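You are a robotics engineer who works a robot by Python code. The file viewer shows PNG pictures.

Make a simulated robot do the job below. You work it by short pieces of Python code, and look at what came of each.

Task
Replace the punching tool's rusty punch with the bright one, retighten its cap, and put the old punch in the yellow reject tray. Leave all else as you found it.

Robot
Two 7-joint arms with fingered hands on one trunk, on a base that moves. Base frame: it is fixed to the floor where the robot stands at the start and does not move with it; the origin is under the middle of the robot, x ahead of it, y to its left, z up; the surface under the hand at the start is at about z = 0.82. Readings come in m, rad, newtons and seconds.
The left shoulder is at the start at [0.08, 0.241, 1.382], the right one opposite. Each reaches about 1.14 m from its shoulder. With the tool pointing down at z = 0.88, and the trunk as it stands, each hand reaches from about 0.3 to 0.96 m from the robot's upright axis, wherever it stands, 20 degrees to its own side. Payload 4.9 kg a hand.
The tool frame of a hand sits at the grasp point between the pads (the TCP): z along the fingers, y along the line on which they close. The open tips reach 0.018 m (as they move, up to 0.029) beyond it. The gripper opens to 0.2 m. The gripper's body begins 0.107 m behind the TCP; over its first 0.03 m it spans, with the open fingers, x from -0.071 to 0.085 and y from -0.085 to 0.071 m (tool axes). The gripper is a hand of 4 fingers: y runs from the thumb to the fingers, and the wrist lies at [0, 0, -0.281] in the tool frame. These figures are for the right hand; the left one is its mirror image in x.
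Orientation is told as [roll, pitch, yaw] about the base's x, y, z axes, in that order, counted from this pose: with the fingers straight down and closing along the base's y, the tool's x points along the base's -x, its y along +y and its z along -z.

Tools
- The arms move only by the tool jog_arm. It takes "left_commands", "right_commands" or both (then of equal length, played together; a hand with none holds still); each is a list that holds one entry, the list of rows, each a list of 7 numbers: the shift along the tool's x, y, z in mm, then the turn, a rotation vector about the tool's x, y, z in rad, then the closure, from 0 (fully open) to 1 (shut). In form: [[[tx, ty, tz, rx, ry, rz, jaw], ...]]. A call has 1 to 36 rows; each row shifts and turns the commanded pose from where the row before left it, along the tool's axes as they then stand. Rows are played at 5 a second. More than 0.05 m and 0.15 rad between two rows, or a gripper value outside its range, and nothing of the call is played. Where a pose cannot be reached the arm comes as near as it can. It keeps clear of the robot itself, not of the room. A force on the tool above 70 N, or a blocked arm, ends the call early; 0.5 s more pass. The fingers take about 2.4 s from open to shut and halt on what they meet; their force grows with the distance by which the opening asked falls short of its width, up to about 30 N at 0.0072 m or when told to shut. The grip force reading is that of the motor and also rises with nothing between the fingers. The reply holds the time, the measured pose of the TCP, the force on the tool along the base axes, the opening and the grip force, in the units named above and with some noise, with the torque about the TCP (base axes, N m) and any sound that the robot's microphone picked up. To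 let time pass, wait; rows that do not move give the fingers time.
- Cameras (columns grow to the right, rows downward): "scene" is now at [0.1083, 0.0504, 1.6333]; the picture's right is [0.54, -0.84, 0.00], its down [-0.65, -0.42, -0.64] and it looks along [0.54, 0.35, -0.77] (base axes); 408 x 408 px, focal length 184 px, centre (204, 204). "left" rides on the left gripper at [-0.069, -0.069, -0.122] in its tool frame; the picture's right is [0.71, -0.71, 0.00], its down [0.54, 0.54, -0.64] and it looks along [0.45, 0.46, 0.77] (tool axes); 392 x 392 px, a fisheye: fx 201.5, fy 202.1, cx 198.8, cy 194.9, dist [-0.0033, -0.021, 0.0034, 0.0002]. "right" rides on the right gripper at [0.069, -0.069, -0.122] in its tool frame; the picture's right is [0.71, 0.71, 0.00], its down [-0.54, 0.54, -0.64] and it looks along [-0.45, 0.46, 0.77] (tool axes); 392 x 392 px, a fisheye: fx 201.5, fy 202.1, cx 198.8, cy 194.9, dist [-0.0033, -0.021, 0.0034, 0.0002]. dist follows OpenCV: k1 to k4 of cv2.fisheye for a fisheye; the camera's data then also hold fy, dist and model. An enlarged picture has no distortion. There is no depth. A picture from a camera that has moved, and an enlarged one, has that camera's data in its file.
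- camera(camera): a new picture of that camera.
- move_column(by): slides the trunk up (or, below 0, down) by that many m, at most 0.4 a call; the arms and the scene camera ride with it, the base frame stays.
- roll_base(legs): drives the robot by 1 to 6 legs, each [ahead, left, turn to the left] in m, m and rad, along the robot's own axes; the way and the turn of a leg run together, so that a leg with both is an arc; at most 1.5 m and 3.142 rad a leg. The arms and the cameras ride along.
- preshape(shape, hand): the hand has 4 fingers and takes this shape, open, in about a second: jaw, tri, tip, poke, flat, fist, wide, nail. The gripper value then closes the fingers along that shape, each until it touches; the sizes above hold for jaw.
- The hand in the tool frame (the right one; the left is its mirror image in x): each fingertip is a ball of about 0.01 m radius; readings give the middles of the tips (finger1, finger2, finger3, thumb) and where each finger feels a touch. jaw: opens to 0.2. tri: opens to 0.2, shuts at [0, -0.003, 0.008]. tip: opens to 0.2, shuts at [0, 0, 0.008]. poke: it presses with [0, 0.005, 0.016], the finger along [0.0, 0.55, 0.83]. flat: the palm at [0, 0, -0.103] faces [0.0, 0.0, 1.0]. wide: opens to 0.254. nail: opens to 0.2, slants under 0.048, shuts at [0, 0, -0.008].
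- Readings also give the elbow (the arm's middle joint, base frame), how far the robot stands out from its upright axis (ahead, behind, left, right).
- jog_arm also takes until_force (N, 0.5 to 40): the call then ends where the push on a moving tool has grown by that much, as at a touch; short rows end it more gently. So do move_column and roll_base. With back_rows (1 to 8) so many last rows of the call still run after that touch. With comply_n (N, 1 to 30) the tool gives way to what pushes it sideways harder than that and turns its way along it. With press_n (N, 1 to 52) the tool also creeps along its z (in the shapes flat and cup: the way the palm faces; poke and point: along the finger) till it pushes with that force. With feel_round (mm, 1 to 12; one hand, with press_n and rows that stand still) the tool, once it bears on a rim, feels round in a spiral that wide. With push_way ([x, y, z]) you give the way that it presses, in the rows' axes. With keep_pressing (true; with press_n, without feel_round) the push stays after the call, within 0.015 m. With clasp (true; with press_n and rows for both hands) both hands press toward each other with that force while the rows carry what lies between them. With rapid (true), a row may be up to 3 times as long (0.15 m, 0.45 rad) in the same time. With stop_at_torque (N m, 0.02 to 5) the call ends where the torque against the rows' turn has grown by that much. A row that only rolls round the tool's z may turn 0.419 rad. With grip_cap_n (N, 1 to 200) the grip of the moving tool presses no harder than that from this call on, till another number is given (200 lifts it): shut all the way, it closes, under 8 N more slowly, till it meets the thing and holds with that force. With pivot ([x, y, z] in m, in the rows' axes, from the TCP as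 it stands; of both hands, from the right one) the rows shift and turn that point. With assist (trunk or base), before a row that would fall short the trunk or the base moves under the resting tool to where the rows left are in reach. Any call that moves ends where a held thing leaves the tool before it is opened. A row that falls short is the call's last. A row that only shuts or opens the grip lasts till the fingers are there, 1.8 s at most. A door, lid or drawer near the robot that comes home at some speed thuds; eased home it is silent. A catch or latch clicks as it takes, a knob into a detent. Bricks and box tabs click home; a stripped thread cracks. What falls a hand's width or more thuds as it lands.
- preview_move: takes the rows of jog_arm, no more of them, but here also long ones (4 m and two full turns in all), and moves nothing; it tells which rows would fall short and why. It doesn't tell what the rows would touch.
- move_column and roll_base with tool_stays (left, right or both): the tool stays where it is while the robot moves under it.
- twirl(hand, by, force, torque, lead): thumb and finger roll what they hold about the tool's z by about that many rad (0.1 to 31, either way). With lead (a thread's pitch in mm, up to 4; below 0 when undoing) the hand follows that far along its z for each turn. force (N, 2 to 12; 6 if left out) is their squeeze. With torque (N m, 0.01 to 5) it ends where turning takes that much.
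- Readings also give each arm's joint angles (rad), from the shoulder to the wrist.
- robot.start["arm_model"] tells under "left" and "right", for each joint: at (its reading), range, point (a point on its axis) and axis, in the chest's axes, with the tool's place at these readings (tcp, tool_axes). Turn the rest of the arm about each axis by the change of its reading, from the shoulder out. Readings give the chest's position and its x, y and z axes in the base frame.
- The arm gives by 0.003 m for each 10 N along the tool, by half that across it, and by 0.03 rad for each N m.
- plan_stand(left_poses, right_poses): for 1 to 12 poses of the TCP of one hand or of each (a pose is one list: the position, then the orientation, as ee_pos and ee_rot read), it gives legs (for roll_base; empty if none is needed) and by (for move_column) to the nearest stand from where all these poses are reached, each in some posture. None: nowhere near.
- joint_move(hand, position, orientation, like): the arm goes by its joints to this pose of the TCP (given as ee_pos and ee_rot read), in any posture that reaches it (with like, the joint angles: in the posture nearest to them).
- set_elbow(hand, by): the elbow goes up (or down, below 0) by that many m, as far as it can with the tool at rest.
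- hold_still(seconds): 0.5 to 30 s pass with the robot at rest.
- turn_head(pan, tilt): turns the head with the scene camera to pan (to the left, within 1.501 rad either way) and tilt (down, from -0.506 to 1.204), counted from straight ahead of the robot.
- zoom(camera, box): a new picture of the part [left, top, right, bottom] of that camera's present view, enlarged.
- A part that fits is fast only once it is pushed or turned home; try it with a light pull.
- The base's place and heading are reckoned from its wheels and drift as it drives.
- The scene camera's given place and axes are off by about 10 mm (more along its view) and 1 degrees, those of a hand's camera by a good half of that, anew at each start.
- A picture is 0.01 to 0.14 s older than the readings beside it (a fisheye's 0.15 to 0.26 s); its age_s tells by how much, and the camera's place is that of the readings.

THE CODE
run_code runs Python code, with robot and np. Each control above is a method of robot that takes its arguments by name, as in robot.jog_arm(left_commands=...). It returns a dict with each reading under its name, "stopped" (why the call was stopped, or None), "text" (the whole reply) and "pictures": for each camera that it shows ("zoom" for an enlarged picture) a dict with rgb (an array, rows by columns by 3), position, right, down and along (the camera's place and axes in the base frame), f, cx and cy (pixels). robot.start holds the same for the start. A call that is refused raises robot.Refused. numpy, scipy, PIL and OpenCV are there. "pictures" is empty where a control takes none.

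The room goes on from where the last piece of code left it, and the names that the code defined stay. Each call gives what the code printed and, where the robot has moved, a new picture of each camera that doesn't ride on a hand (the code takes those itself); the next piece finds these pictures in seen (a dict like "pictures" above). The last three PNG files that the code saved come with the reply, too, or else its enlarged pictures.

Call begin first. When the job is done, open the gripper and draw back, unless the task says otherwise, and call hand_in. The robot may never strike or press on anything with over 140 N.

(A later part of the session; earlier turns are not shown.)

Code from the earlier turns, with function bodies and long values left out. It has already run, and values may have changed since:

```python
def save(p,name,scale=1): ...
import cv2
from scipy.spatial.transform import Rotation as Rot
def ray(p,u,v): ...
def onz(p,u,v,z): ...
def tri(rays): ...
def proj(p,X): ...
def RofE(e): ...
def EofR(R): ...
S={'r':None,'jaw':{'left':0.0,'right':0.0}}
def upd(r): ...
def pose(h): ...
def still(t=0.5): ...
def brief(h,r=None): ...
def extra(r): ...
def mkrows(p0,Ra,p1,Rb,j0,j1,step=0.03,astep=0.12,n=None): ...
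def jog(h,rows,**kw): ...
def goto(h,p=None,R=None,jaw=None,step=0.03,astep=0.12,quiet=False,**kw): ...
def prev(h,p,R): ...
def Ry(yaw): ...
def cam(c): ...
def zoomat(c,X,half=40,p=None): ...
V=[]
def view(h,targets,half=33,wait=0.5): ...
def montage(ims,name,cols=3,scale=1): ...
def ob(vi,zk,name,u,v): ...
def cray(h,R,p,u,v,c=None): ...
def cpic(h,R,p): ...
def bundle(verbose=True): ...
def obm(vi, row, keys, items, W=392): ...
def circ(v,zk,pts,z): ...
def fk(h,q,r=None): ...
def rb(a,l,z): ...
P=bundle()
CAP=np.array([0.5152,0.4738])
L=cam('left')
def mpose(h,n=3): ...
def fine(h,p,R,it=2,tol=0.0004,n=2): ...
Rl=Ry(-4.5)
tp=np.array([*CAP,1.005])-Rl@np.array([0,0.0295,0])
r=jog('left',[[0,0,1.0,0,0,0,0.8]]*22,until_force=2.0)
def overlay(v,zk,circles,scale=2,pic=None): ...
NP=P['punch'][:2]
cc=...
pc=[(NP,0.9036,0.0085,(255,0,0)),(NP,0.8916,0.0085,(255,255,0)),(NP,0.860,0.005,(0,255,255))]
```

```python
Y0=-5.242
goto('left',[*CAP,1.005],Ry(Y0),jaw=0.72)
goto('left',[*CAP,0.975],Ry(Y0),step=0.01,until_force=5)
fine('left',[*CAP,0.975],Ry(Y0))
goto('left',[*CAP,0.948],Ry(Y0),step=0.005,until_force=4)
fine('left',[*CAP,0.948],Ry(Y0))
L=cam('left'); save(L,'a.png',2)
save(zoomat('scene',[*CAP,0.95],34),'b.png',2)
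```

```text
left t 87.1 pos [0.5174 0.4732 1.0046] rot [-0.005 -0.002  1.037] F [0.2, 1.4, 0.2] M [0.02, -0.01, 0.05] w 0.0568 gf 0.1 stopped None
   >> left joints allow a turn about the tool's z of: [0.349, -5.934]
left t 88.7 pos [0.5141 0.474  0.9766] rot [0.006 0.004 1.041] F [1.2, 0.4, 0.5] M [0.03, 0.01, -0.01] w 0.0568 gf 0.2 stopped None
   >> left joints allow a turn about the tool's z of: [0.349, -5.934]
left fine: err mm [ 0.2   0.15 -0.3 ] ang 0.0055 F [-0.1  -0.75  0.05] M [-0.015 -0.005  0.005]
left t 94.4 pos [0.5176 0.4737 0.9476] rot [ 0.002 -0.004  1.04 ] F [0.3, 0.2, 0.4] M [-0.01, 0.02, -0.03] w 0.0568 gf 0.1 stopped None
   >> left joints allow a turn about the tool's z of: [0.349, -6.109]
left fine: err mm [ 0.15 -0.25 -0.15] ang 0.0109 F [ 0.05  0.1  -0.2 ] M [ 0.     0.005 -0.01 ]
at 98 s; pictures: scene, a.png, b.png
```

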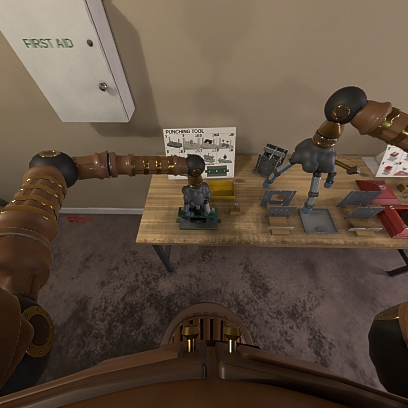

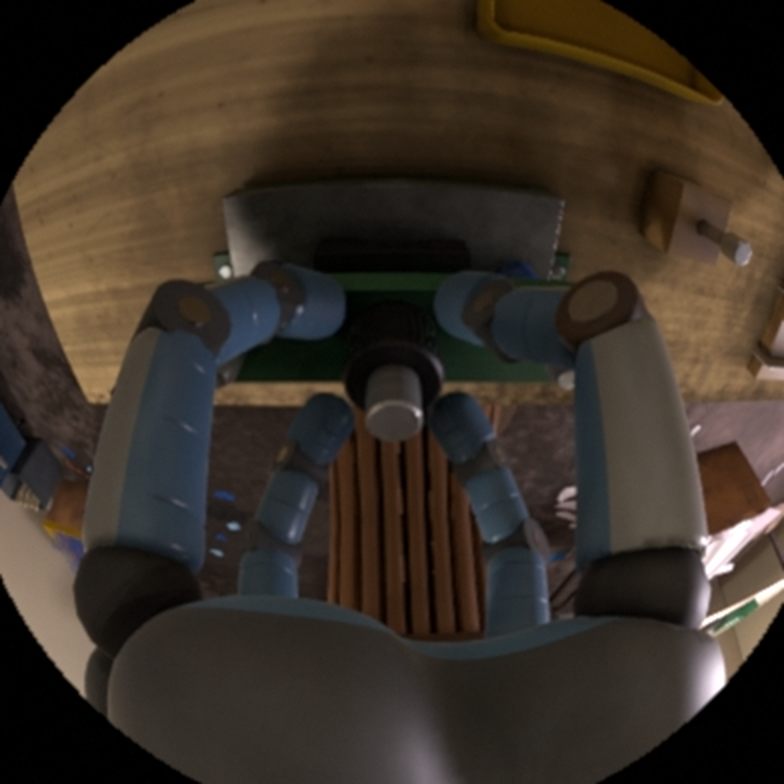

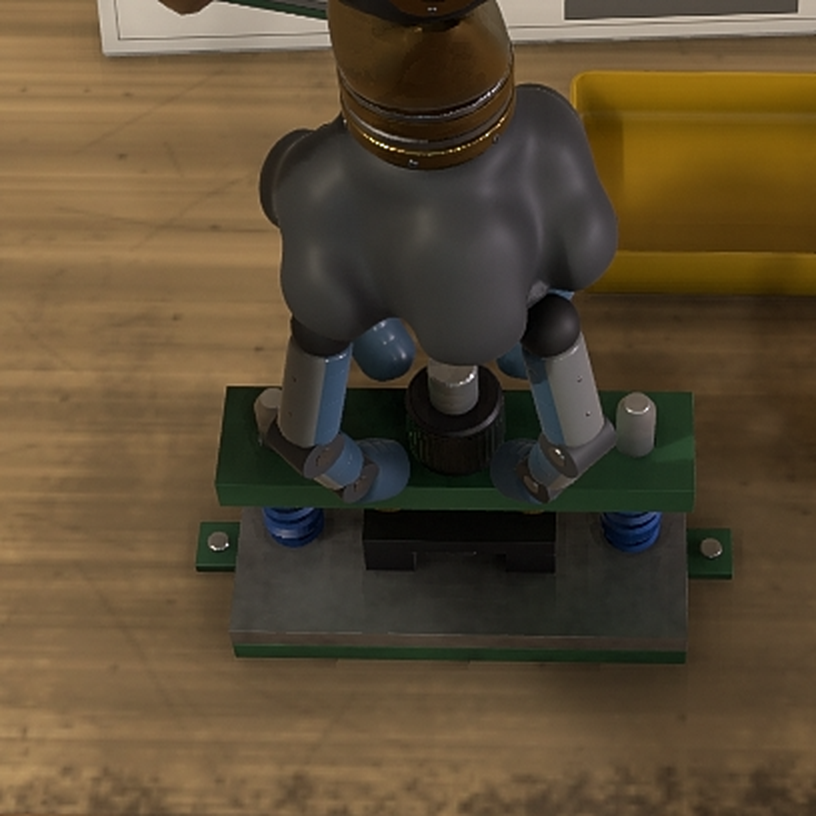

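```python
r=jog('left',[[0,0,0,0,0,0,1.0]]*3,grip_cap_n=7); brief('left'); extra(r); print(r['left_fingertips'])
r=jog('left',[[0,0,0,0,0,0,1.0]]*4,grip_cap_n=200); brief('left'); extra(r); print(r['left_fingertips'])
print(mpose('left',2))
L=cam('left'); save(L,'a.png',2)
save(zoomat('scene',[*CAP,0.95],34),'b.png',2)
```

```text
left t 100.2 pos [0.5151 0.4733 0.9478] rot [-0.005  0.003  1.05 ] F [-0.3, -0.6, -0.2] M [-0.03, 0.02, 0.02] w 0.0352 gf 5.3 stopped None
   >> left_touch: [[-0.0185, 0.0, 0.0082], [0.0, 0.0194, 0.0084], [0.02, -0.0009, 0.0071], [0.0005, -0.0198, 0.0061]]
   >> left joints allow a turn about the tool's z of: [0.349, -6.109]
[[-0.0263, -0.0002, 0.0078], [0.0, 0.0265, 0.0081], [0.0265, -0.0001, 0.0089], [-0.0006, -0.0272, 0.0082]]
left t 101.9 pos [0.5145 0.4746 0.9469] rot [-0.005  0.003  1.05 ] F [-0.4, -0.3, -4.1] M [-0.05, 0.01, -0.03] w 0.0353 gf 30.1 stopped None
   >> left_touch: [[-0.0191, 0.0, 0.0071], [-0.0005, 0.0185, 0.0072], [0.0197, 0.0004, 0.0083], [0.0001, -0.02, 0.0059]]
   >> left joints allow a turn about the tool's z of: [0.349, -6.109]
[[-0.0245, 0.0004, 0.0076], [0.0007, 0.0257, 0.0072], [0.0258, -0.0006, 0.008], [0.0004, -0.0265, 0.0065]]
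(array([0.5145 , 0.47435, 0.9467 ]), array([[-0.49756881, -0.86741985,  0.00284441],
       [-0.86741932,  0.49755182, -0.00509008],
       [ 0.003     , -0.00499996, -0.999983  ]]), array([-0.7 , -0.05, -4.6 ]), array([-0.01 ,  0.015, -0.01 ]), array([0.e+00, 5.e-05, 0.e+00]))
at 103 s; pictures: scene, a.png, b.png
```

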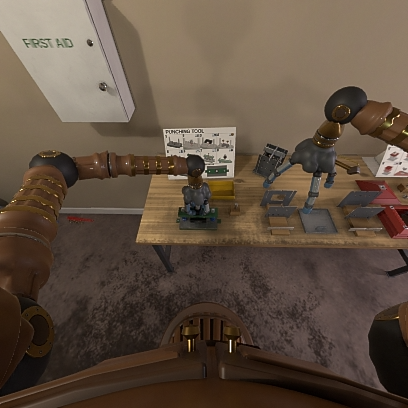

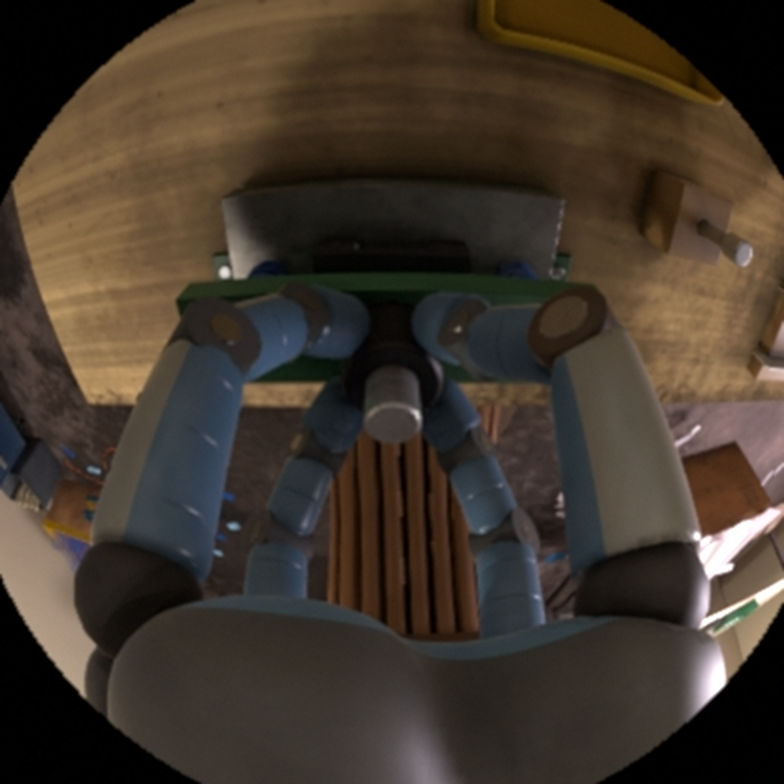

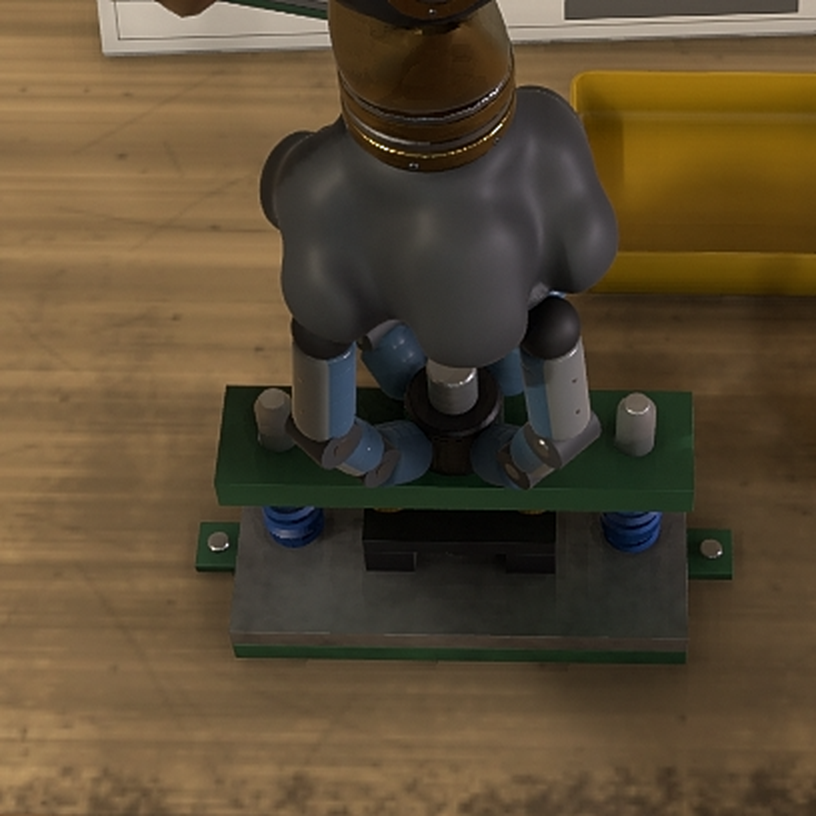

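```python
def line(h,r=None):
    r=r or S['r']; print(np.round(r[h+'_ee_pos'],4),np.round(r[h+'_ee_rot'],3),'F',r[h+'_contact_force'],'M',r[h+'_moment'],'w',r[h+'_grip_width'],r['stopped'] or '')
    for l in r['text'].split('\n'):
        if any(k in l.lower() for k in ('sound','click','thud','crack','heard','left the')): print('   >>',l)
jog('left',[[0,0,1.0,0,0,0,1.0]]); line('left')
for i in range(10):
    r=jog('left',[[0,0,0,0,0,-0.025,1.0]]); line('left')
    if r['stopped'] or abs(r['left_moment'][2])>2.0: break
save(cam('left'),'a.png',2)
```

```text
[0.5145 0.4748 0.9467] [-0.007  0.003  1.05 ] F [0.3, -1.0, -0.3] M [-0.01, 0.03, -0.02] w 0.0358 
[0.5145 0.4747 0.9467] [-0.003  0.006  1.065] F [0.1, -1.4, -0.4] M [0.0, 0.0, -0.07] w 0.0358 
[0.5145 0.4746 0.9465] [-3.000e-03  1.000e-03  1.091e+00] F [-0.6, -2.5, 1.1] M [-0.04, 0.02, -0.21] w 0.0362 
[0.5145 0.4745 0.9465] [-0.004  0.003  1.108] F [-0.3, -3.7, -0.3] M [-0.01, 0.04, -0.31] w 0.0362 
[0.5144 0.4742 0.9475] [-0.003  0.003  1.13 ] F [2.0, -3.2, 0.0] M [0.0, -0.03, -0.36] w 0.0362 
[0.5145 0.4741 0.9475] [-0.003  0.002  1.157] F [-0.4, -1.5, 0.5] M [0.02, 0.03, -0.36] w 0.0362 
[0.5143 0.4741 0.9476] [-2.000e-03  1.000e-03  1.182e+00] F [1.9, -0.5, 0.1] M [0.02, -0.01, -0.35] w 0.0362 
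[0.5143 0.4742 0.9475] [-0.003  0.005  1.205] F [2.2, -1.2, -0.4] M [0.0, -0.07, -0.34] w 0.0362 
[0.5144 0.4745 0.9474] [1.00e-03 4.00e-03 1.23e+00] F [1.1, -2.5, -0.3] M [-0.09, 0.02, -0.26] w 0.0363 
[0.5145 0.4746 0.9474] [-0.003  0.004  1.26 ] F [0.6, -2.0, 0.4] M [-0.08, 0.05, -0.28] w 0.0363 
[0.5155 0.4756 0.946 ] [0.    0.007 1.285] F [-0.2, -1.7, 0.4] M [-0.06, -0.03, -0.26] w 0.0363
at 108 s; pictures: scene, a.png
```

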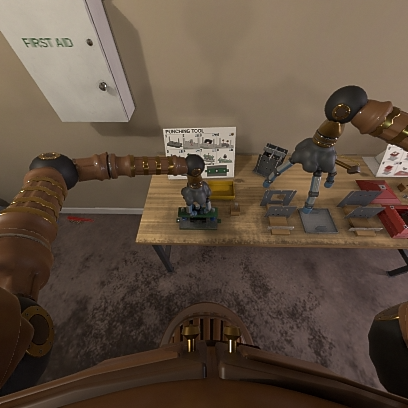

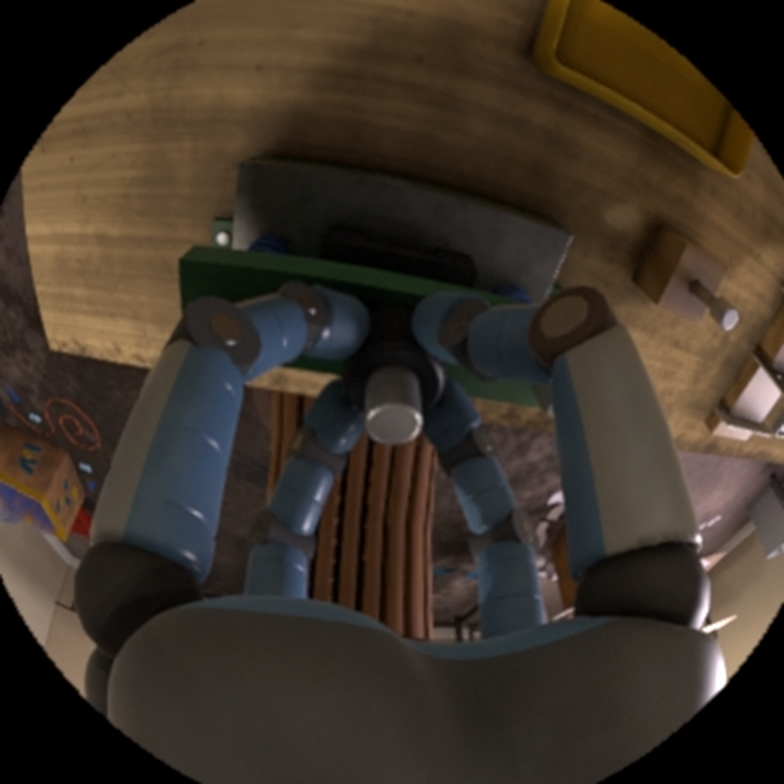

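```python
LOG=[]
def turn(h,total,chunk=0.25,fz_aim=-0.5,maxM=1.0,lead=0.0):
    n=int(round(abs(total)/chunk)); d=total/n
    for i in range(n):
        r=S['r']; F=np.array(r[h+'_contact_force']); p,R=pose(h)
        corr=np.array([0.07*F[0],0.07*F[1],0.2*(F[2]-fz_aim)])*(np.abs([F[0],F[1],F[2]-fz_aim])>1.0)
        corr=np.clip(corr,-1,1); t=R.T@corr; t[2]+=lead*d/(2*np.pi)
        k=max(1,int(np.ceil(abs(d)/0.09)))
        rows=[[float(t[0]),float(t[1]),float(t[2]),0,0,d/k,S['jaw'][h]]]+[[0,0,0,0,0,d/k,S['jaw'][h]]]*(k-1)
        r=jog(h,rows); line(h); LOG.append((r[h+'_ee_rot'][2],r[h+'_ee_pos'],r[h+'_contact_force'],r[h+'_moment']))
        if r['stopped'] or abs(r[h+'_moment'][2])>maxM or np.linalg.norm(r[h+'_contact_force'])>20: print('halt'); return False
    return True
turn('left',-2.0,0.2)
save(cam('left'),'a.png',2)
save(zoomat('scene',[*CAP,0.95],34),'b.png',2)
```

```text
[0.5156 0.4759 0.9461] [-0.006  0.006  1.495] F [-0.7, 1.9, 0.2] M [-0.18, 0.0, 0.04] w 0.0362 
[0.5154 0.4756 0.9464] [-0.006  0.011  1.695] F [-0.3, -1.7, 0.8] M [-0.07, 0.04, -0.04] w 0.0363 
[0.5151 0.4754 0.9464] [-1.000e-03  5.000e-03  1.894e+00] F [1.2, -2.1, 0.8] M [-0.08, -0.03, -0.03] w 0.036 
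[0.5152 0.4754 0.9463] [2.000e-03 1.000e-02 2.089e+00] F [1.0, -2.8, -0.2] M [-0.05, -0.01, -0.03] w 0.0363 
[0.5153 0.4751 0.9464] [2.000e-03 1.000e-02 2.296e+00] F [-0.1, -2.2, -0.1] M [-0.04, 0.01, -0.03] w 0.0363 
[0.5159 0.4753 0.947 ] [0.006 0.006 2.49 ] F [0.3, -0.6, 0.2] M [-0.05, 0.01, -0.05] w 0.0363 
[0.5155 0.4751 0.9469] [0.003 0.009 2.695] F [0.8, -2.4, 0.0] M [-0.05, 0.06, -0.08] w 0.0363 
[0.5161 0.475  0.947 ] [0.009 0.004 2.893] F [-1.9, -2.9, -0.1] M [-0.05, 0.02, -0.01] w 0.0363 
[0.5163 0.475  0.9469] [9.000e-03 1.000e-03 3.097e+00] F [-0.2, -3.0, 0.0] M [-0.09, -0.05, -0.05] w 0.0364 
[0.5165 0.4742 0.9461] [ 4.000e-03  1.000e-03 -2.986e+00] F [-1.9, -0.9, 0.0] M [0.02, 0.0, -0.06] w 0.0356
at 119 s; pictures: scene, a.png, b.png
```

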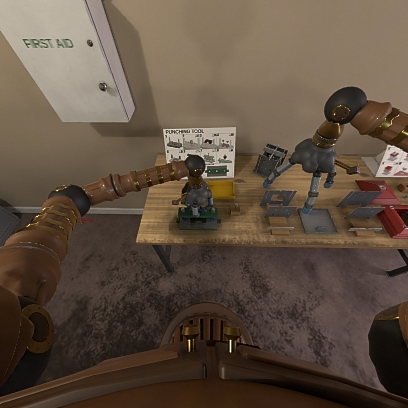

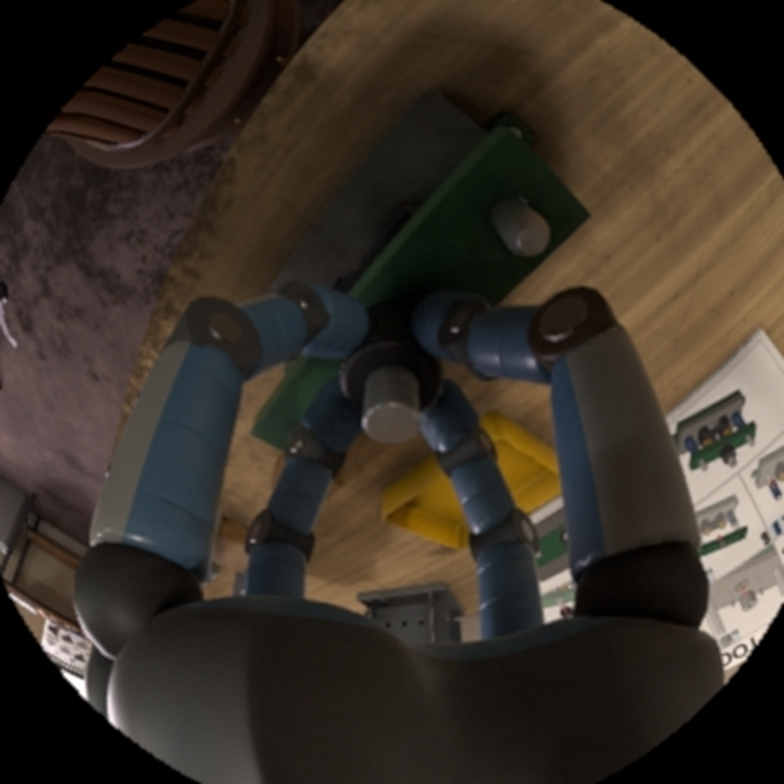

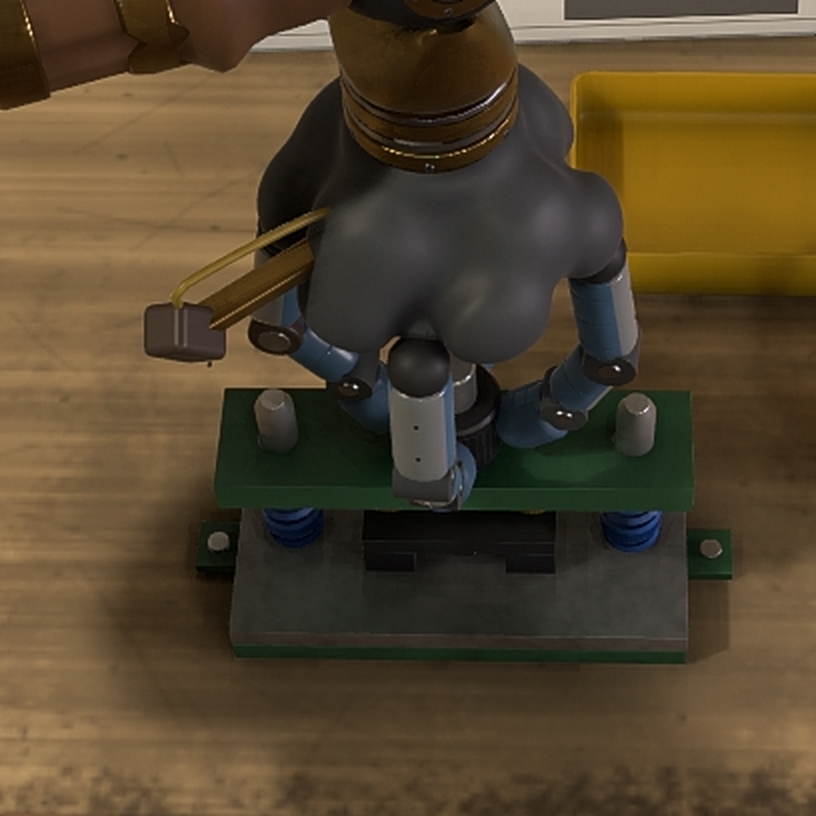

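```python
jog('left',[[0,0,-1.0,0,0,0,1.0]]); line('left')
turn('left',-2.456,0.25,lead=3.0)
extra(S['r'])
save(cam('left'),'a.png',2)
save(zoomat('scene',[*CAP,0.95],34),'b.png',2)
```

```text
[0.5162 0.4742 0.9462] [ 0.004  0.003 -2.988] F [1.2, -0.2, 0.7] M [0.01, -0.01, -0.06] w 0.0356 
[0.5143 0.4743 0.9469] [ 7.000e-03  1.000e-03 -2.746e+00] F [1.5, -0.2, -0.7] M [0.03, -0.02, -0.06] w 0.0356 
[0.5158 0.4729 0.9464] [ 1.000e-03 -2.000e-03 -2.497e+00] F [0.0, -0.2, -4.0] M [-0.03, 0.01, -0.04] w 0.0357 
[0.5155 0.4728 0.9464] [ 2.000e-03 -3.000e-03 -2.254e+00] F [-0.5, -0.8, -4.5] M [-0.01, -0.01, -0.04] w 0.036 
[0.515  0.4739 0.9467] [ 5.000e-03 -1.000e-03 -2.008e+00] F [2.2, 0.1, 0.2] M [0.01, -0.03, -0.06] w 0.0357 
[0.5153 0.4741 0.9467] [ 0.002 -0.002 -1.764] F [0.1, 0.3, -0.4] M [-0.02, 0.01, -0.07] w 0.0357 
[0.5154 0.4742 0.9468] [ 0.002 -0.004 -1.516] F [-1.0, -0.4, -0.3] M [0.01, 0.03, -0.01] w 0.0357 
[0.5151 0.4743 0.9467] [ 1.000e-03 -4.000e-03 -1.268e+00] F [2.0, 0.4, 0.0] M [0.08, -0.02, -0.06] w 0.0358 
[0.5157 0.4743 0.9478] [ 0.003 -0.002 -1.025] F [0.2, 0.0, -0.3] M [0.0, -0.01, -0.06] w 0.0358 
[0.5159 0.4744 0.9478] [-0.004 -0.002 -0.781] F [0.5, 0.0, -0.4] M [0.05, -0.02, -0.03] w 0.0358 
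[0.5162 0.4747 0.948 ] [ 0.    -0.001 -0.532] F [0.8, 0.1, -1.4] M [0.03, 0.03, -0.06] w 0.0357 
   >> left_touch: [[-0.0194, -0.0005, 0.0077], [0.0001, 0.0179, 0.0065], [0.0192, -0.0006, 0.0078], [0.0002, -0.0201, 0.0058]]
   >> left joints allow a turn about the tool's z of: [5.061, -1.396]
at 131 s; pictures: scene, a.png, b.png
```

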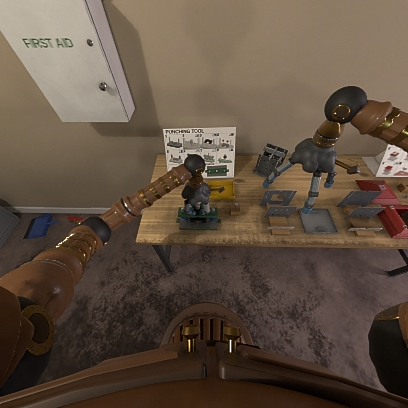

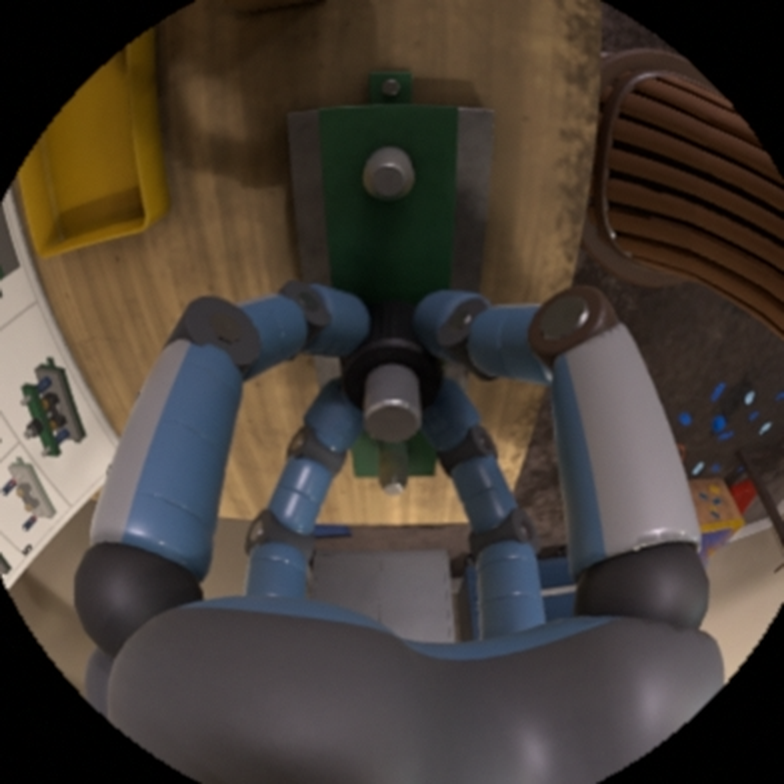

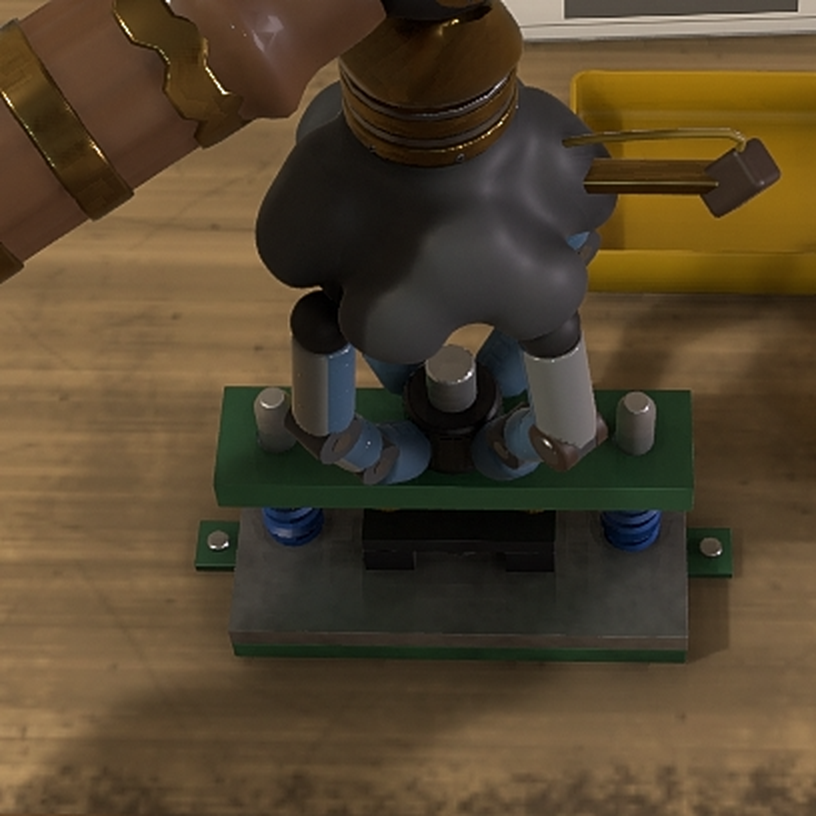

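```python
for i in range(6):
    r=jog('left',[[0,0,-0.7,0,0,0,1.0],[0,0,0,0,0,0,1.0],[0,0,0,0,0,0,1.0]]); line('left')
    if r['left_contact_force'][2]<-7: break
save(zoomat('scene',[*CAP,0.95],34),'b.png',2)
```

```text
[0.5162 0.4746 0.948 ] [ 0.    -0.001 -0.533] F [1.0, -0.1, -0.7] M [-0.01, 0.03, 0.0] w 0.0354 
[0.5155 0.4744 0.948 ] [ 0.002 -0.001 -0.533] F [0.2, 0.3, -4.6] M [0.0, -0.02, -0.01] w 0.0356 
[0.5156 0.4744 0.948 ] [ 0.002 -0.001 -0.533] F [0.5, -0.3, -4.2] M [0.08, 0.02, -0.07] w 0.0356 
[0.5159 0.4749 0.9492] [ 0.    -0.001 -0.533] F [0.1, -0.1, -4.5] M [0.04, 0.01, -0.04] w 0.0356 
[0.5166 0.4742 0.9504] [ 0.    -0.001 -0.533] F [0.7, -2.3, -8.4] M [0.01, -0.05, 0.0] w 0.0356
at 136 s; pictures: scene, b.png
```

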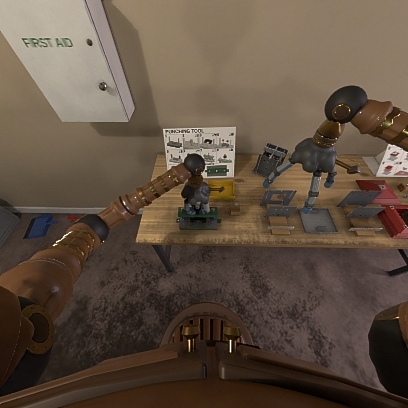

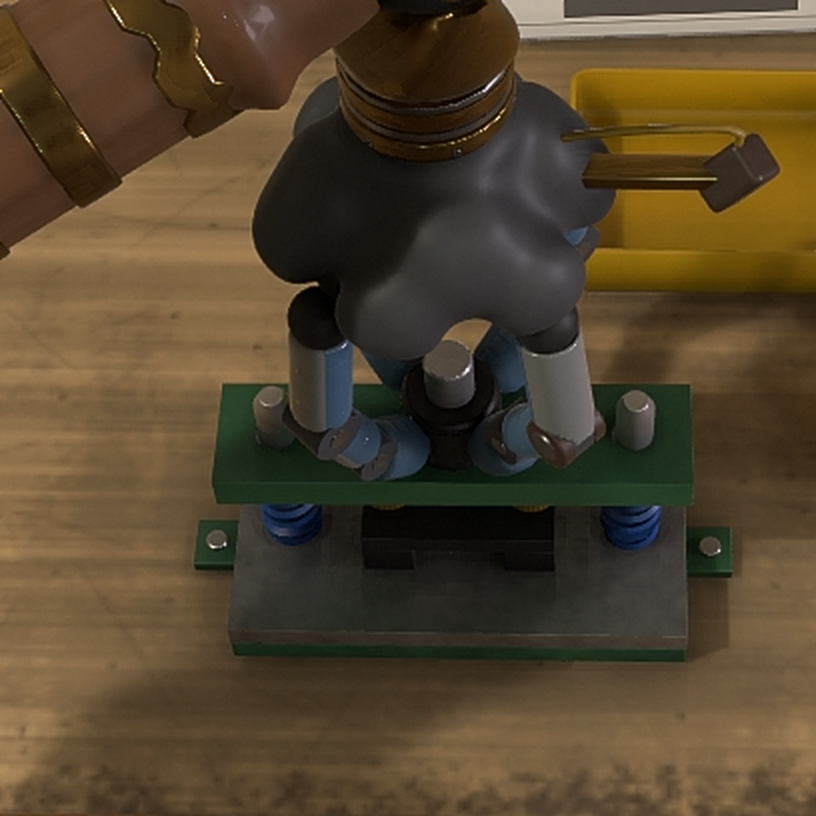

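```python
def settle_z(h,aim=0.0,tol=1.0,n=8):
    for i in range(n):
        r=still(0.5); f=r[h+'_contact_force'][2]
        if abs(f-aim)<tol: break
        jog(h,[[0,0,float(np.clip(-(f-aim)*0.25,-1,1)),0,0,0,S['jaw'][h]]])
    line(h)
settle_z('left')
def regrip(yaw_from,yaw_to,z):
    r=jog('left',[[0,0,0,0,0,0,0.73]]*2); line('left')
    p,R=pose('left')
    goto('left',[*CAP,z+0.025],Ry(yaw_from),step=0.01,quiet=True)
    d=-(yaw_to-yaw_from); k=int(np.ceil(abs(d)/0.3))
    r=jog('left',[[0,0,0,0,0,d/k,0.73]]*k); line('left')
    fine('left',[*CAP,z+0.025],Ry(yaw_to),it=1,n=1)
    goto('left',[*CAP,z],Ry(yaw_to),step=0.005,until_force=4,quiet=True); line('left')
    fine('left',[*CAP,z],Ry(yaw_to),n=1)
    r=jog('left',[[0,0,0,0,0,0,1.0]]*3,grip_cap_n=7); line('left')
    r=jog('left',[[0,0,0,0,0,0,1.0]]*4,grip_cap_n=200); line('left')
CAP=np.array([0.5153,0.4742])
regrip(-0.532,Y0,0.9495)
settle_z('left')
save(cam('left'),'a.png',2)
save(zoomat('scene',[*CAP,0.95],34),'b.png',2)
```

```text
[0.515  0.4742 0.9472] [ 0.001 -0.002 -0.535] F [3.2, 0.4, -0.1] M [0.07, 0.0, -0.04] w 0.0353 
[0.5156 0.4741 0.9468] [ 0.    -0.002 -0.535] F [0.4, -0.9, 0.0] M [0.0, 0.04, -0.01] w 0.0557 
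[0.5142 0.4736 0.9729] [0.    0.002 1.041] F [0.2, -0.3, -0.7] M [-0.01, 0.01, 0.01] w 0.0557 
left fine: err mm [-0.7  0.   1.8] ang 0.0061 F [-0.4  0.8  0.1] M [ 0.03 -0.02 -0.02]
[0.5165 0.4763 0.9471] [ 0.002 -0.004  1.039] F [0.3, -0.2, -0.2] M [-0.02, 0.01, -0.01] w 0.0557 
left fine: err mm [-0.4  0.3 -0.4] ang 0.0042 F [-0.2  0.  -0.2] M [ 0.01 -0.02  0.02]
[0.515  0.4745 0.9486] [-0.003  0.003  1.039] F [-0.3, 0.2, 0.0] M [-0.06, -0.02, 0.03] w 0.0361 
[0.5153 0.4737 0.9488] [-0.003  0.003  1.039] F [-0.4, 0.2, -2.3] M [-0.03, 0.02, -0.01] w 0.036 
[0.5157 0.4737 0.9488] [-0.003  0.003  1.039] F [0.2, -0.6, -0.4] M [-0.04, 0.01, 0.0] w 0.0363
at 165 s; pictures: scene, a.png, b.png
```

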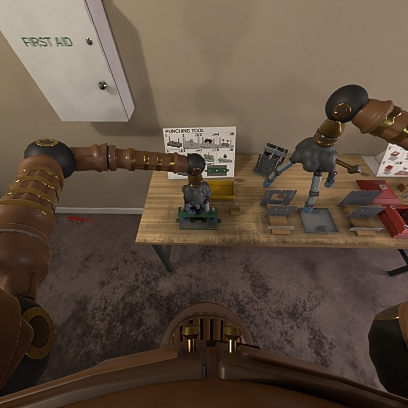

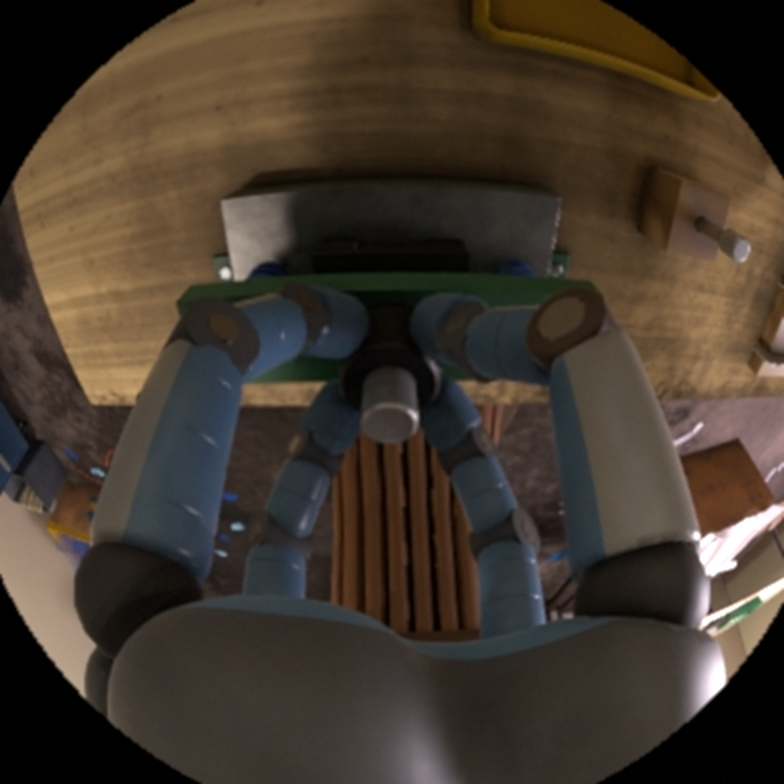

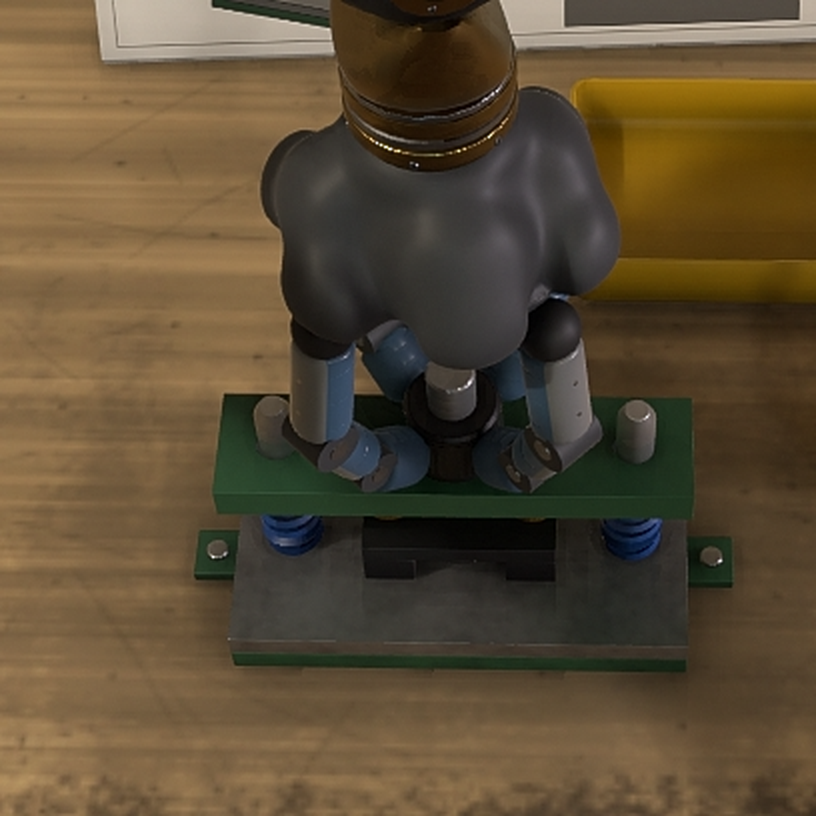

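```python
turn('left',-2.356,0.26,fz_aim=-3.0,lead=2.0)
save(zoomat('scene',[*CAP,0.95],34),'b.png',2)
```

```text
[0.516  0.4734 0.9481] [-3.000e-03  1.000e-03  1.305e+00] F [-0.7, 0.1, -2.3] M [-0.04, 0.0, -0.05] w 0.0363 
[0.5161 0.4737 0.9481] [-0.002  0.006  1.562] F [-0.7, -0.7, -1.3] M [-0.05, 0.06, -0.05] w 0.0358 
[0.5164 0.4751 0.9513] [1.000e-03 5.000e-03 1.831e+00] F [0.6, 0.2, -1.5] M [-0.01, -0.03, -0.04] w 0.0358 
[0.5165 0.4739 0.9509] [0.000e+00 1.000e-03 2.088e+00] F [0.3, 0.3, -1.6] M [-0.02, 0.02, -0.06] w 0.0356 
[0.5169 0.4748 0.9519] [-6.000e-03  2.000e-03  2.347e+00] F [-0.1, -1.5, -7.9] M [-0.02, 0.03, -0.02] w 0.0356 
[0.5164 0.4746 0.951 ] [ 1.000e-03 -1.000e-03  2.611e+00] F [0.8, -0.8, -8.1] M [-0.01, 0.01, 0.01] w 0.0357 
[0.5161 0.4741 0.9494] [ 1.00e-03 -3.00e-03  2.87e+00] F [-0.8, 0.0, -7.6] M [0.04, 0.04, 0.01] w 0.0357 
[0.5172 0.4731 0.9493] [1.000e-03 0.000e+00 3.136e+00] F [-0.1, 0.9, -5.8] M [-0.02, -0.02, -0.05] w 0.0357 
[0.5174 0.4733 0.9492] [ 1.000e-03  4.000e-03 -2.885e+00] F [-1.1, 0.1, -7.0] M [0.01, 0.01, -0.01] w 0.0357
at 175 s; pictures: scene, b.png
```

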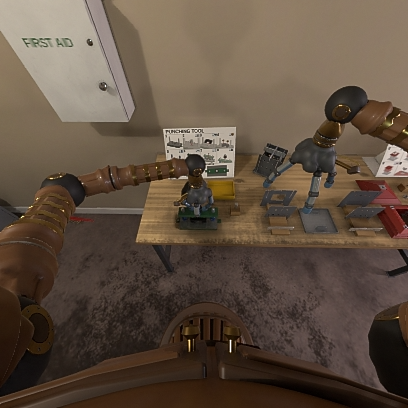

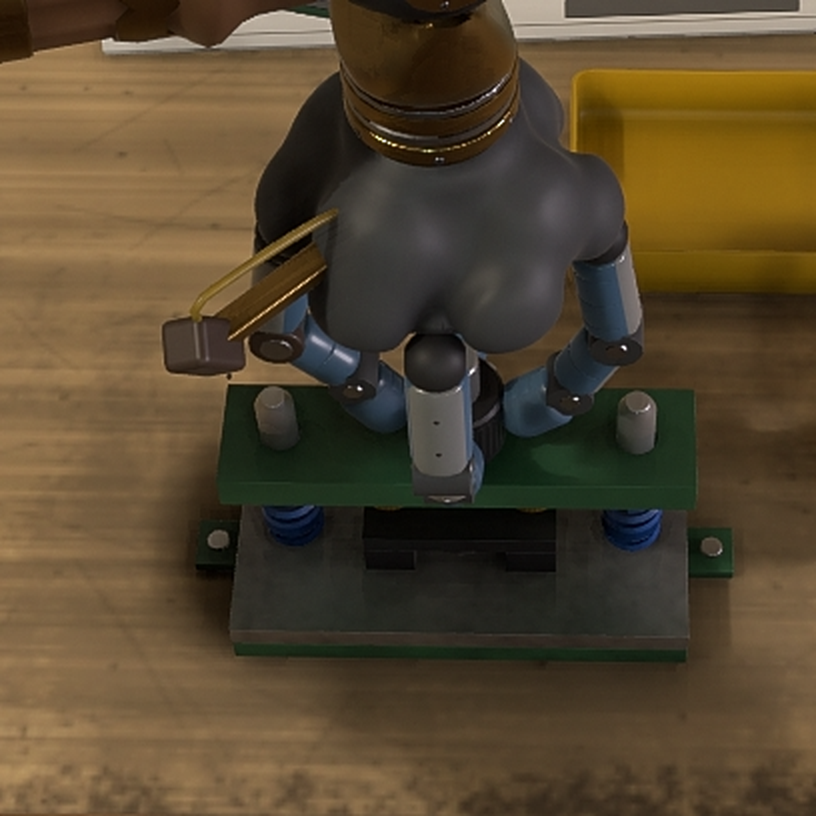

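```python
turn('left',-2.356,0.26,fz_aim=-3.0,lead=1.5)
save(zoomat('scene',[*CAP,0.95],34),'b.png',2)
```

```text
[0.5174 0.473  0.9488] [-2.000e-03  3.000e-03 -2.627e+00] F [-0.6, -0.5, 3.1] M [0.01, -0.01, -0.03] w 0.036 
[0.5171 0.473  0.9489] [ 0.     0.    -2.361] F [-0.4, -0.6, -0.9] M [0.04, -0.04, -0.02] w 0.0355 
[0.5171 0.4727 0.949 ] [ 2.000e-03 -1.000e-03 -2.097e+00] F [-1.7, 2.1, -3.8] M [0.08, 0.04, -0.05] w 0.0355 
[0.5167 0.4728 0.9489] [ 0.007  0.    -1.838] F [0.0, -0.5, -2.3] M [0.04, 0.05, -0.05] w 0.0355 
[0.5168 0.4735 0.949 ] [-1.000e-03 -4.000e-03 -1.581e+00] F [-3.5, -2.5, -0.6] M [0.03, 0.05, -0.05] w 0.0356 
[0.5168 0.473  0.949 ] [ 0.002  0.002 -1.314] F [-2.1, -1.6, -3.4] M [0.0, 0.04, -0.02] w 0.0358 
[0.5167 0.4729 0.9491] [ 0.004  0.002 -1.053] F [-0.6, -1.2, -4.5] M [0.0, 0.07, 0.01] w 0.0361 
[0.5169 0.4727 0.9491] [-0.002  0.004 -0.79 ] F [-1.0, -0.9, -4.4] M [0.04, 0.0, -0.03] w 0.0361 
[0.5158 0.4733 0.9495] [ 0.001  0.005 -0.533] F [-0.1, -0.6, -3.9] M [0.05, 0.02, -0.01] w 0.0361
at 184 s; pictures: scene, b.png
```

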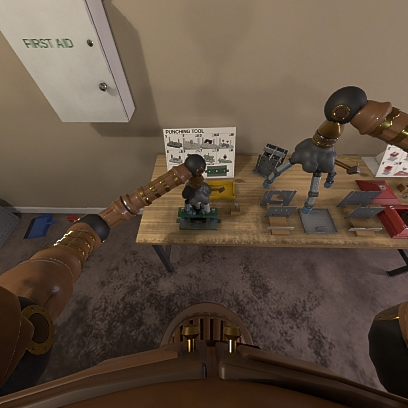

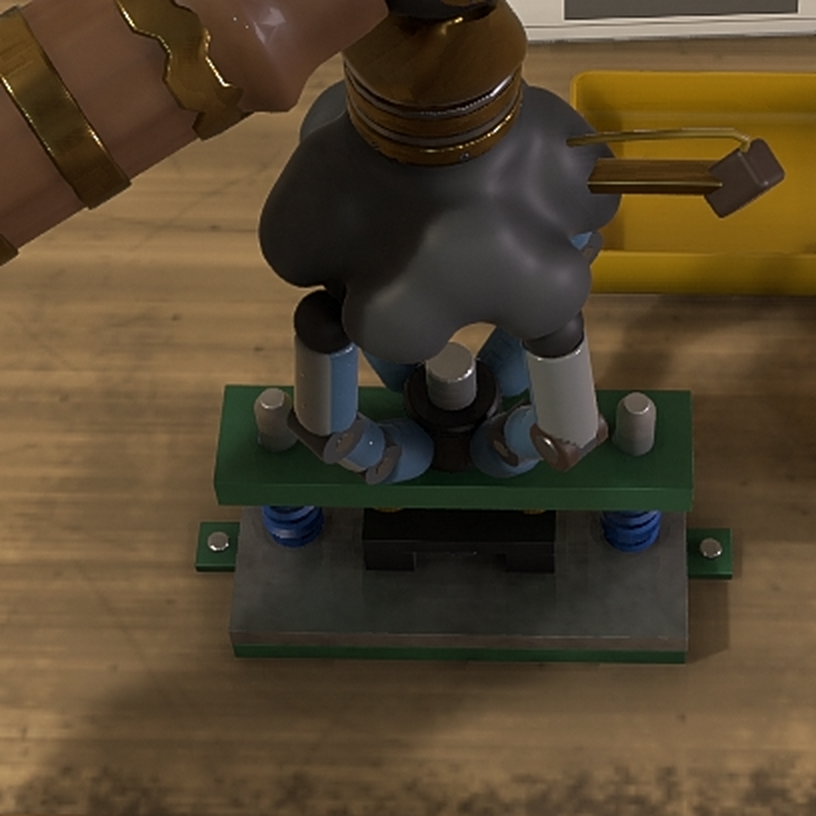

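```python
settle_z('left')
CAP=np.array([0.5157,0.4738])
regrip(-0.532,Y0,0.950)
settle_z('left')
turn('left',-2.356,0.26,fz_aim=-2.5,lead=1.5)
save(zoomat('scene',[*CAP,0.95],34),'b.png',2)
```

```text
[0.5158 0.4736 0.9494] [ 0.     0.003 -0.533] F [0.1, -3.2, -0.1] M [0.02, 0.02, -0.02] w 0.0358 
[0.5172 0.4753 0.9488] [ 0.     0.001 -0.533] F [0.1, -0.1, 1.0] M [-0.02, 0.0, 0.0] w 0.0558 
[0.5136 0.4726 0.9743] [-0.002 -0.003  1.04 ] F [-0.2, 0.1, 0.0] M [-0.03, 0.02, 0.0] w 0.0556 
left fine: err mm [ 1.5  0.9 -0.9] ang 0.0072 F [ 0.1  0.3 -1. ] M [-0.03  0.    0.03]
[0.5158 0.4717 0.9501] [0.002 0.009 1.042] F [-0.2, -0.1, 0.9] M [-0.03, 0.02, 0.01] w 0.0556 
left fine: err mm [-1.1 -0.1 -0.6] ang 0.0016 F [-0.3  0.1  0. ] M [-0.01  0.02 -0.02]
[0.5158 0.4748 0.9494] [-0.003  0.003  1.041] F [1.8, -1.1, -0.2] M [-0.03, -0.03, -0.04] w 0.0341 
[0.5158 0.4747 0.9489] [-0.003  0.003  1.041] F [1.6, -1.8, 0.3] M [-0.06, -0.08, -0.04] w 0.033 
[0.5158 0.4747 0.9489] [-0.003  0.003  1.041] F [2.4, -2.0, -0.3] M [-0.07, -0.05, -0.06] w 0.033 
[0.5157 0.4746 0.9491] [1.000e-03 3.000e-03 1.308e+00] F [-0.2, -2.6, -2.0] M [-0.07, -0.05, -0.04] w 0.033 
[0.5156 0.4745 0.9492] [1.000e-03 4.000e-03 1.568e+00] F [0.1, 0.3, -2.3] M [0.02, -0.02, -0.06] w 0.033 
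[0.5166 0.4738 0.9492] [-0.005  0.006  1.824] F [-2.2, -0.3, 0.5] M [0.02, 0.01, -0.06] w 0.033 
[0.5162 0.4738 0.9494] [2.000e-03 2.000e-03 2.084e+00] F [-0.3, 0.3, -2.9] M [-0.04, -0.02, -0.06] w 0.033 
[0.5163 0.4741 0.9494] [-0.004  0.     2.355] F [0.1, -1.3, -2.1] M [-0.03, -0.01, -0.03] w 0.033 
[0.5137 0.4727 0.9497] [-1.000e-03 -3.000e-03  2.616e+00] F [1.2, -0.6, -2.5] M [0.02, -0.06, -0.04] w 0.033 
[0.5154 0.4736 0.9503] [ 3.000e-03 -1.000e-03  2.868e+00] F [0.6, -0.1, -3.7] M [0.01, -0.01, -0.05] w 0.033 
[0.5151 0.4735 0.9507] [-3.000e-03  3.000e-03  3.136e+00] F [1.3, -2.7, -3.0] M [-0.02, -0.02, -0.07] w 0.0328 
[0.5155 0.4734 0.9504] [ 1.000e-03  0.000e+00 -2.885e+00] F [-0.4, -0.6, -1.8] M [0.07, 0.05, 0.0] w 0.0329
at 211 s; pictures: scene, b.png
```

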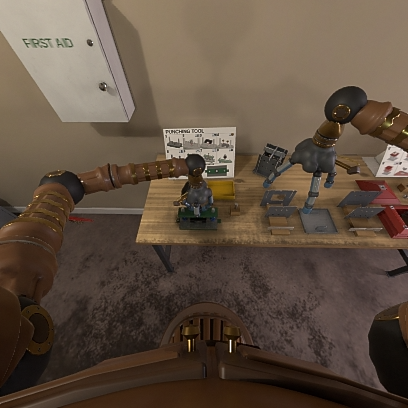

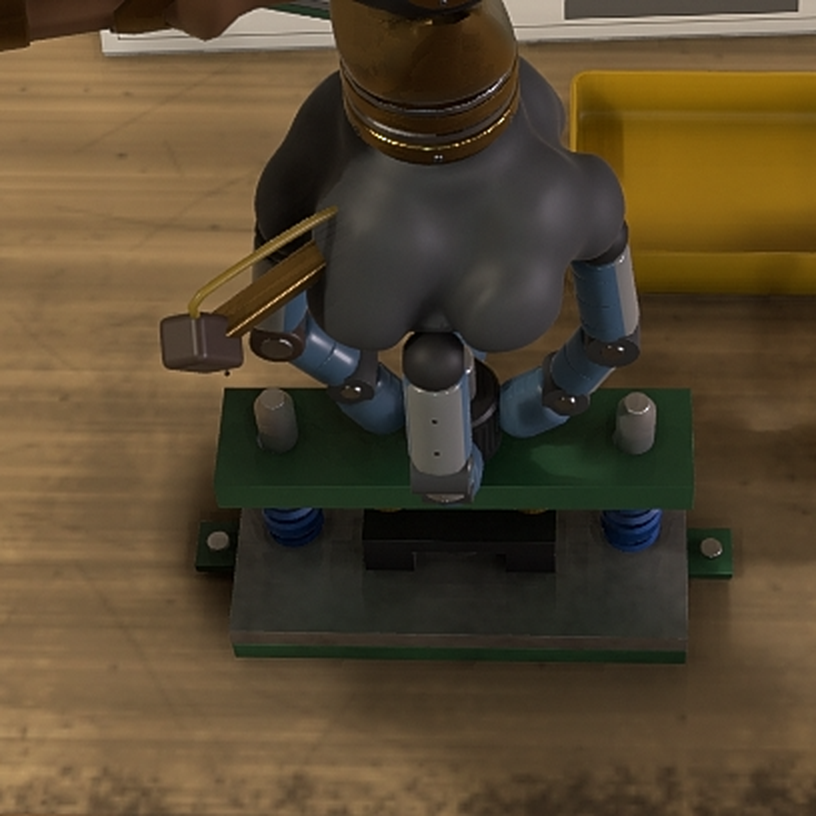

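```python
turn('left',-2.356,0.26,fz_aim=-2.5,lead=1.5)
save(zoomat('scene',[*CAP,0.95],34),'b.png',2)
save(cam('left'),'a.png',2)
```

```text
[0.5158 0.4735 0.9505] [-1.00e-03  2.00e-03 -2.62e+00] F [-0.3, -1.3, -2.8] M [0.05, 0.04, -0.05] w 0.0329 
[0.5157 0.4733 0.9507] [-0.004 -0.003 -2.367] F [0.2, -0.5, -3.3] M [0.05, 0.03, -0.05] w 0.0329 
[0.5158 0.4735 0.9508] [-4.000e-03 -1.000e-03 -2.099e+00] F [-0.1, -0.7, -3.2] M [0.0, 0.01, -0.06] w 0.0329 
[0.5153 0.4739 0.952 ] [-2.000e-03 -1.000e-03 -1.839e+00] F [0.0, 1.0, -3.7] M [-0.02, -0.01, -0.03] w 0.0329 
[0.5167 0.4719 0.9498] [-1.000e-03  0.000e+00 -1.573e+00] F [-0.4, 0.0, -1.7] M [0.03, 0.06, -0.05] w 0.0329 
[0.5167 0.472  0.9499] [-2.000e-03  1.000e-03 -1.313e+00] F [-0.2, 1.0, -2.9] M [0.02, 0.05, -0.05] w 0.0329 
[0.5162 0.4741 0.9498] [ 2.000e-03 -1.000e-03 -1.053e+00] F [-0.6, 0.5, -2.8] M [0.01, -0.05, -0.02] w 0.0329 
[0.516  0.4743 0.9499] [ 0.001 -0.002 -0.793] F [0.8, 0.6, -2.3] M [0.0, -0.05, -0.06] w 0.0329 
[0.516  0.4736 0.9501] [-0.003 -0.002 -0.531] F [1.1, 0.9, -2.2] M [-0.04, 0.0, -0.04] w 0.0329
at 220 s; pictures: scene, b.png, a.png
```

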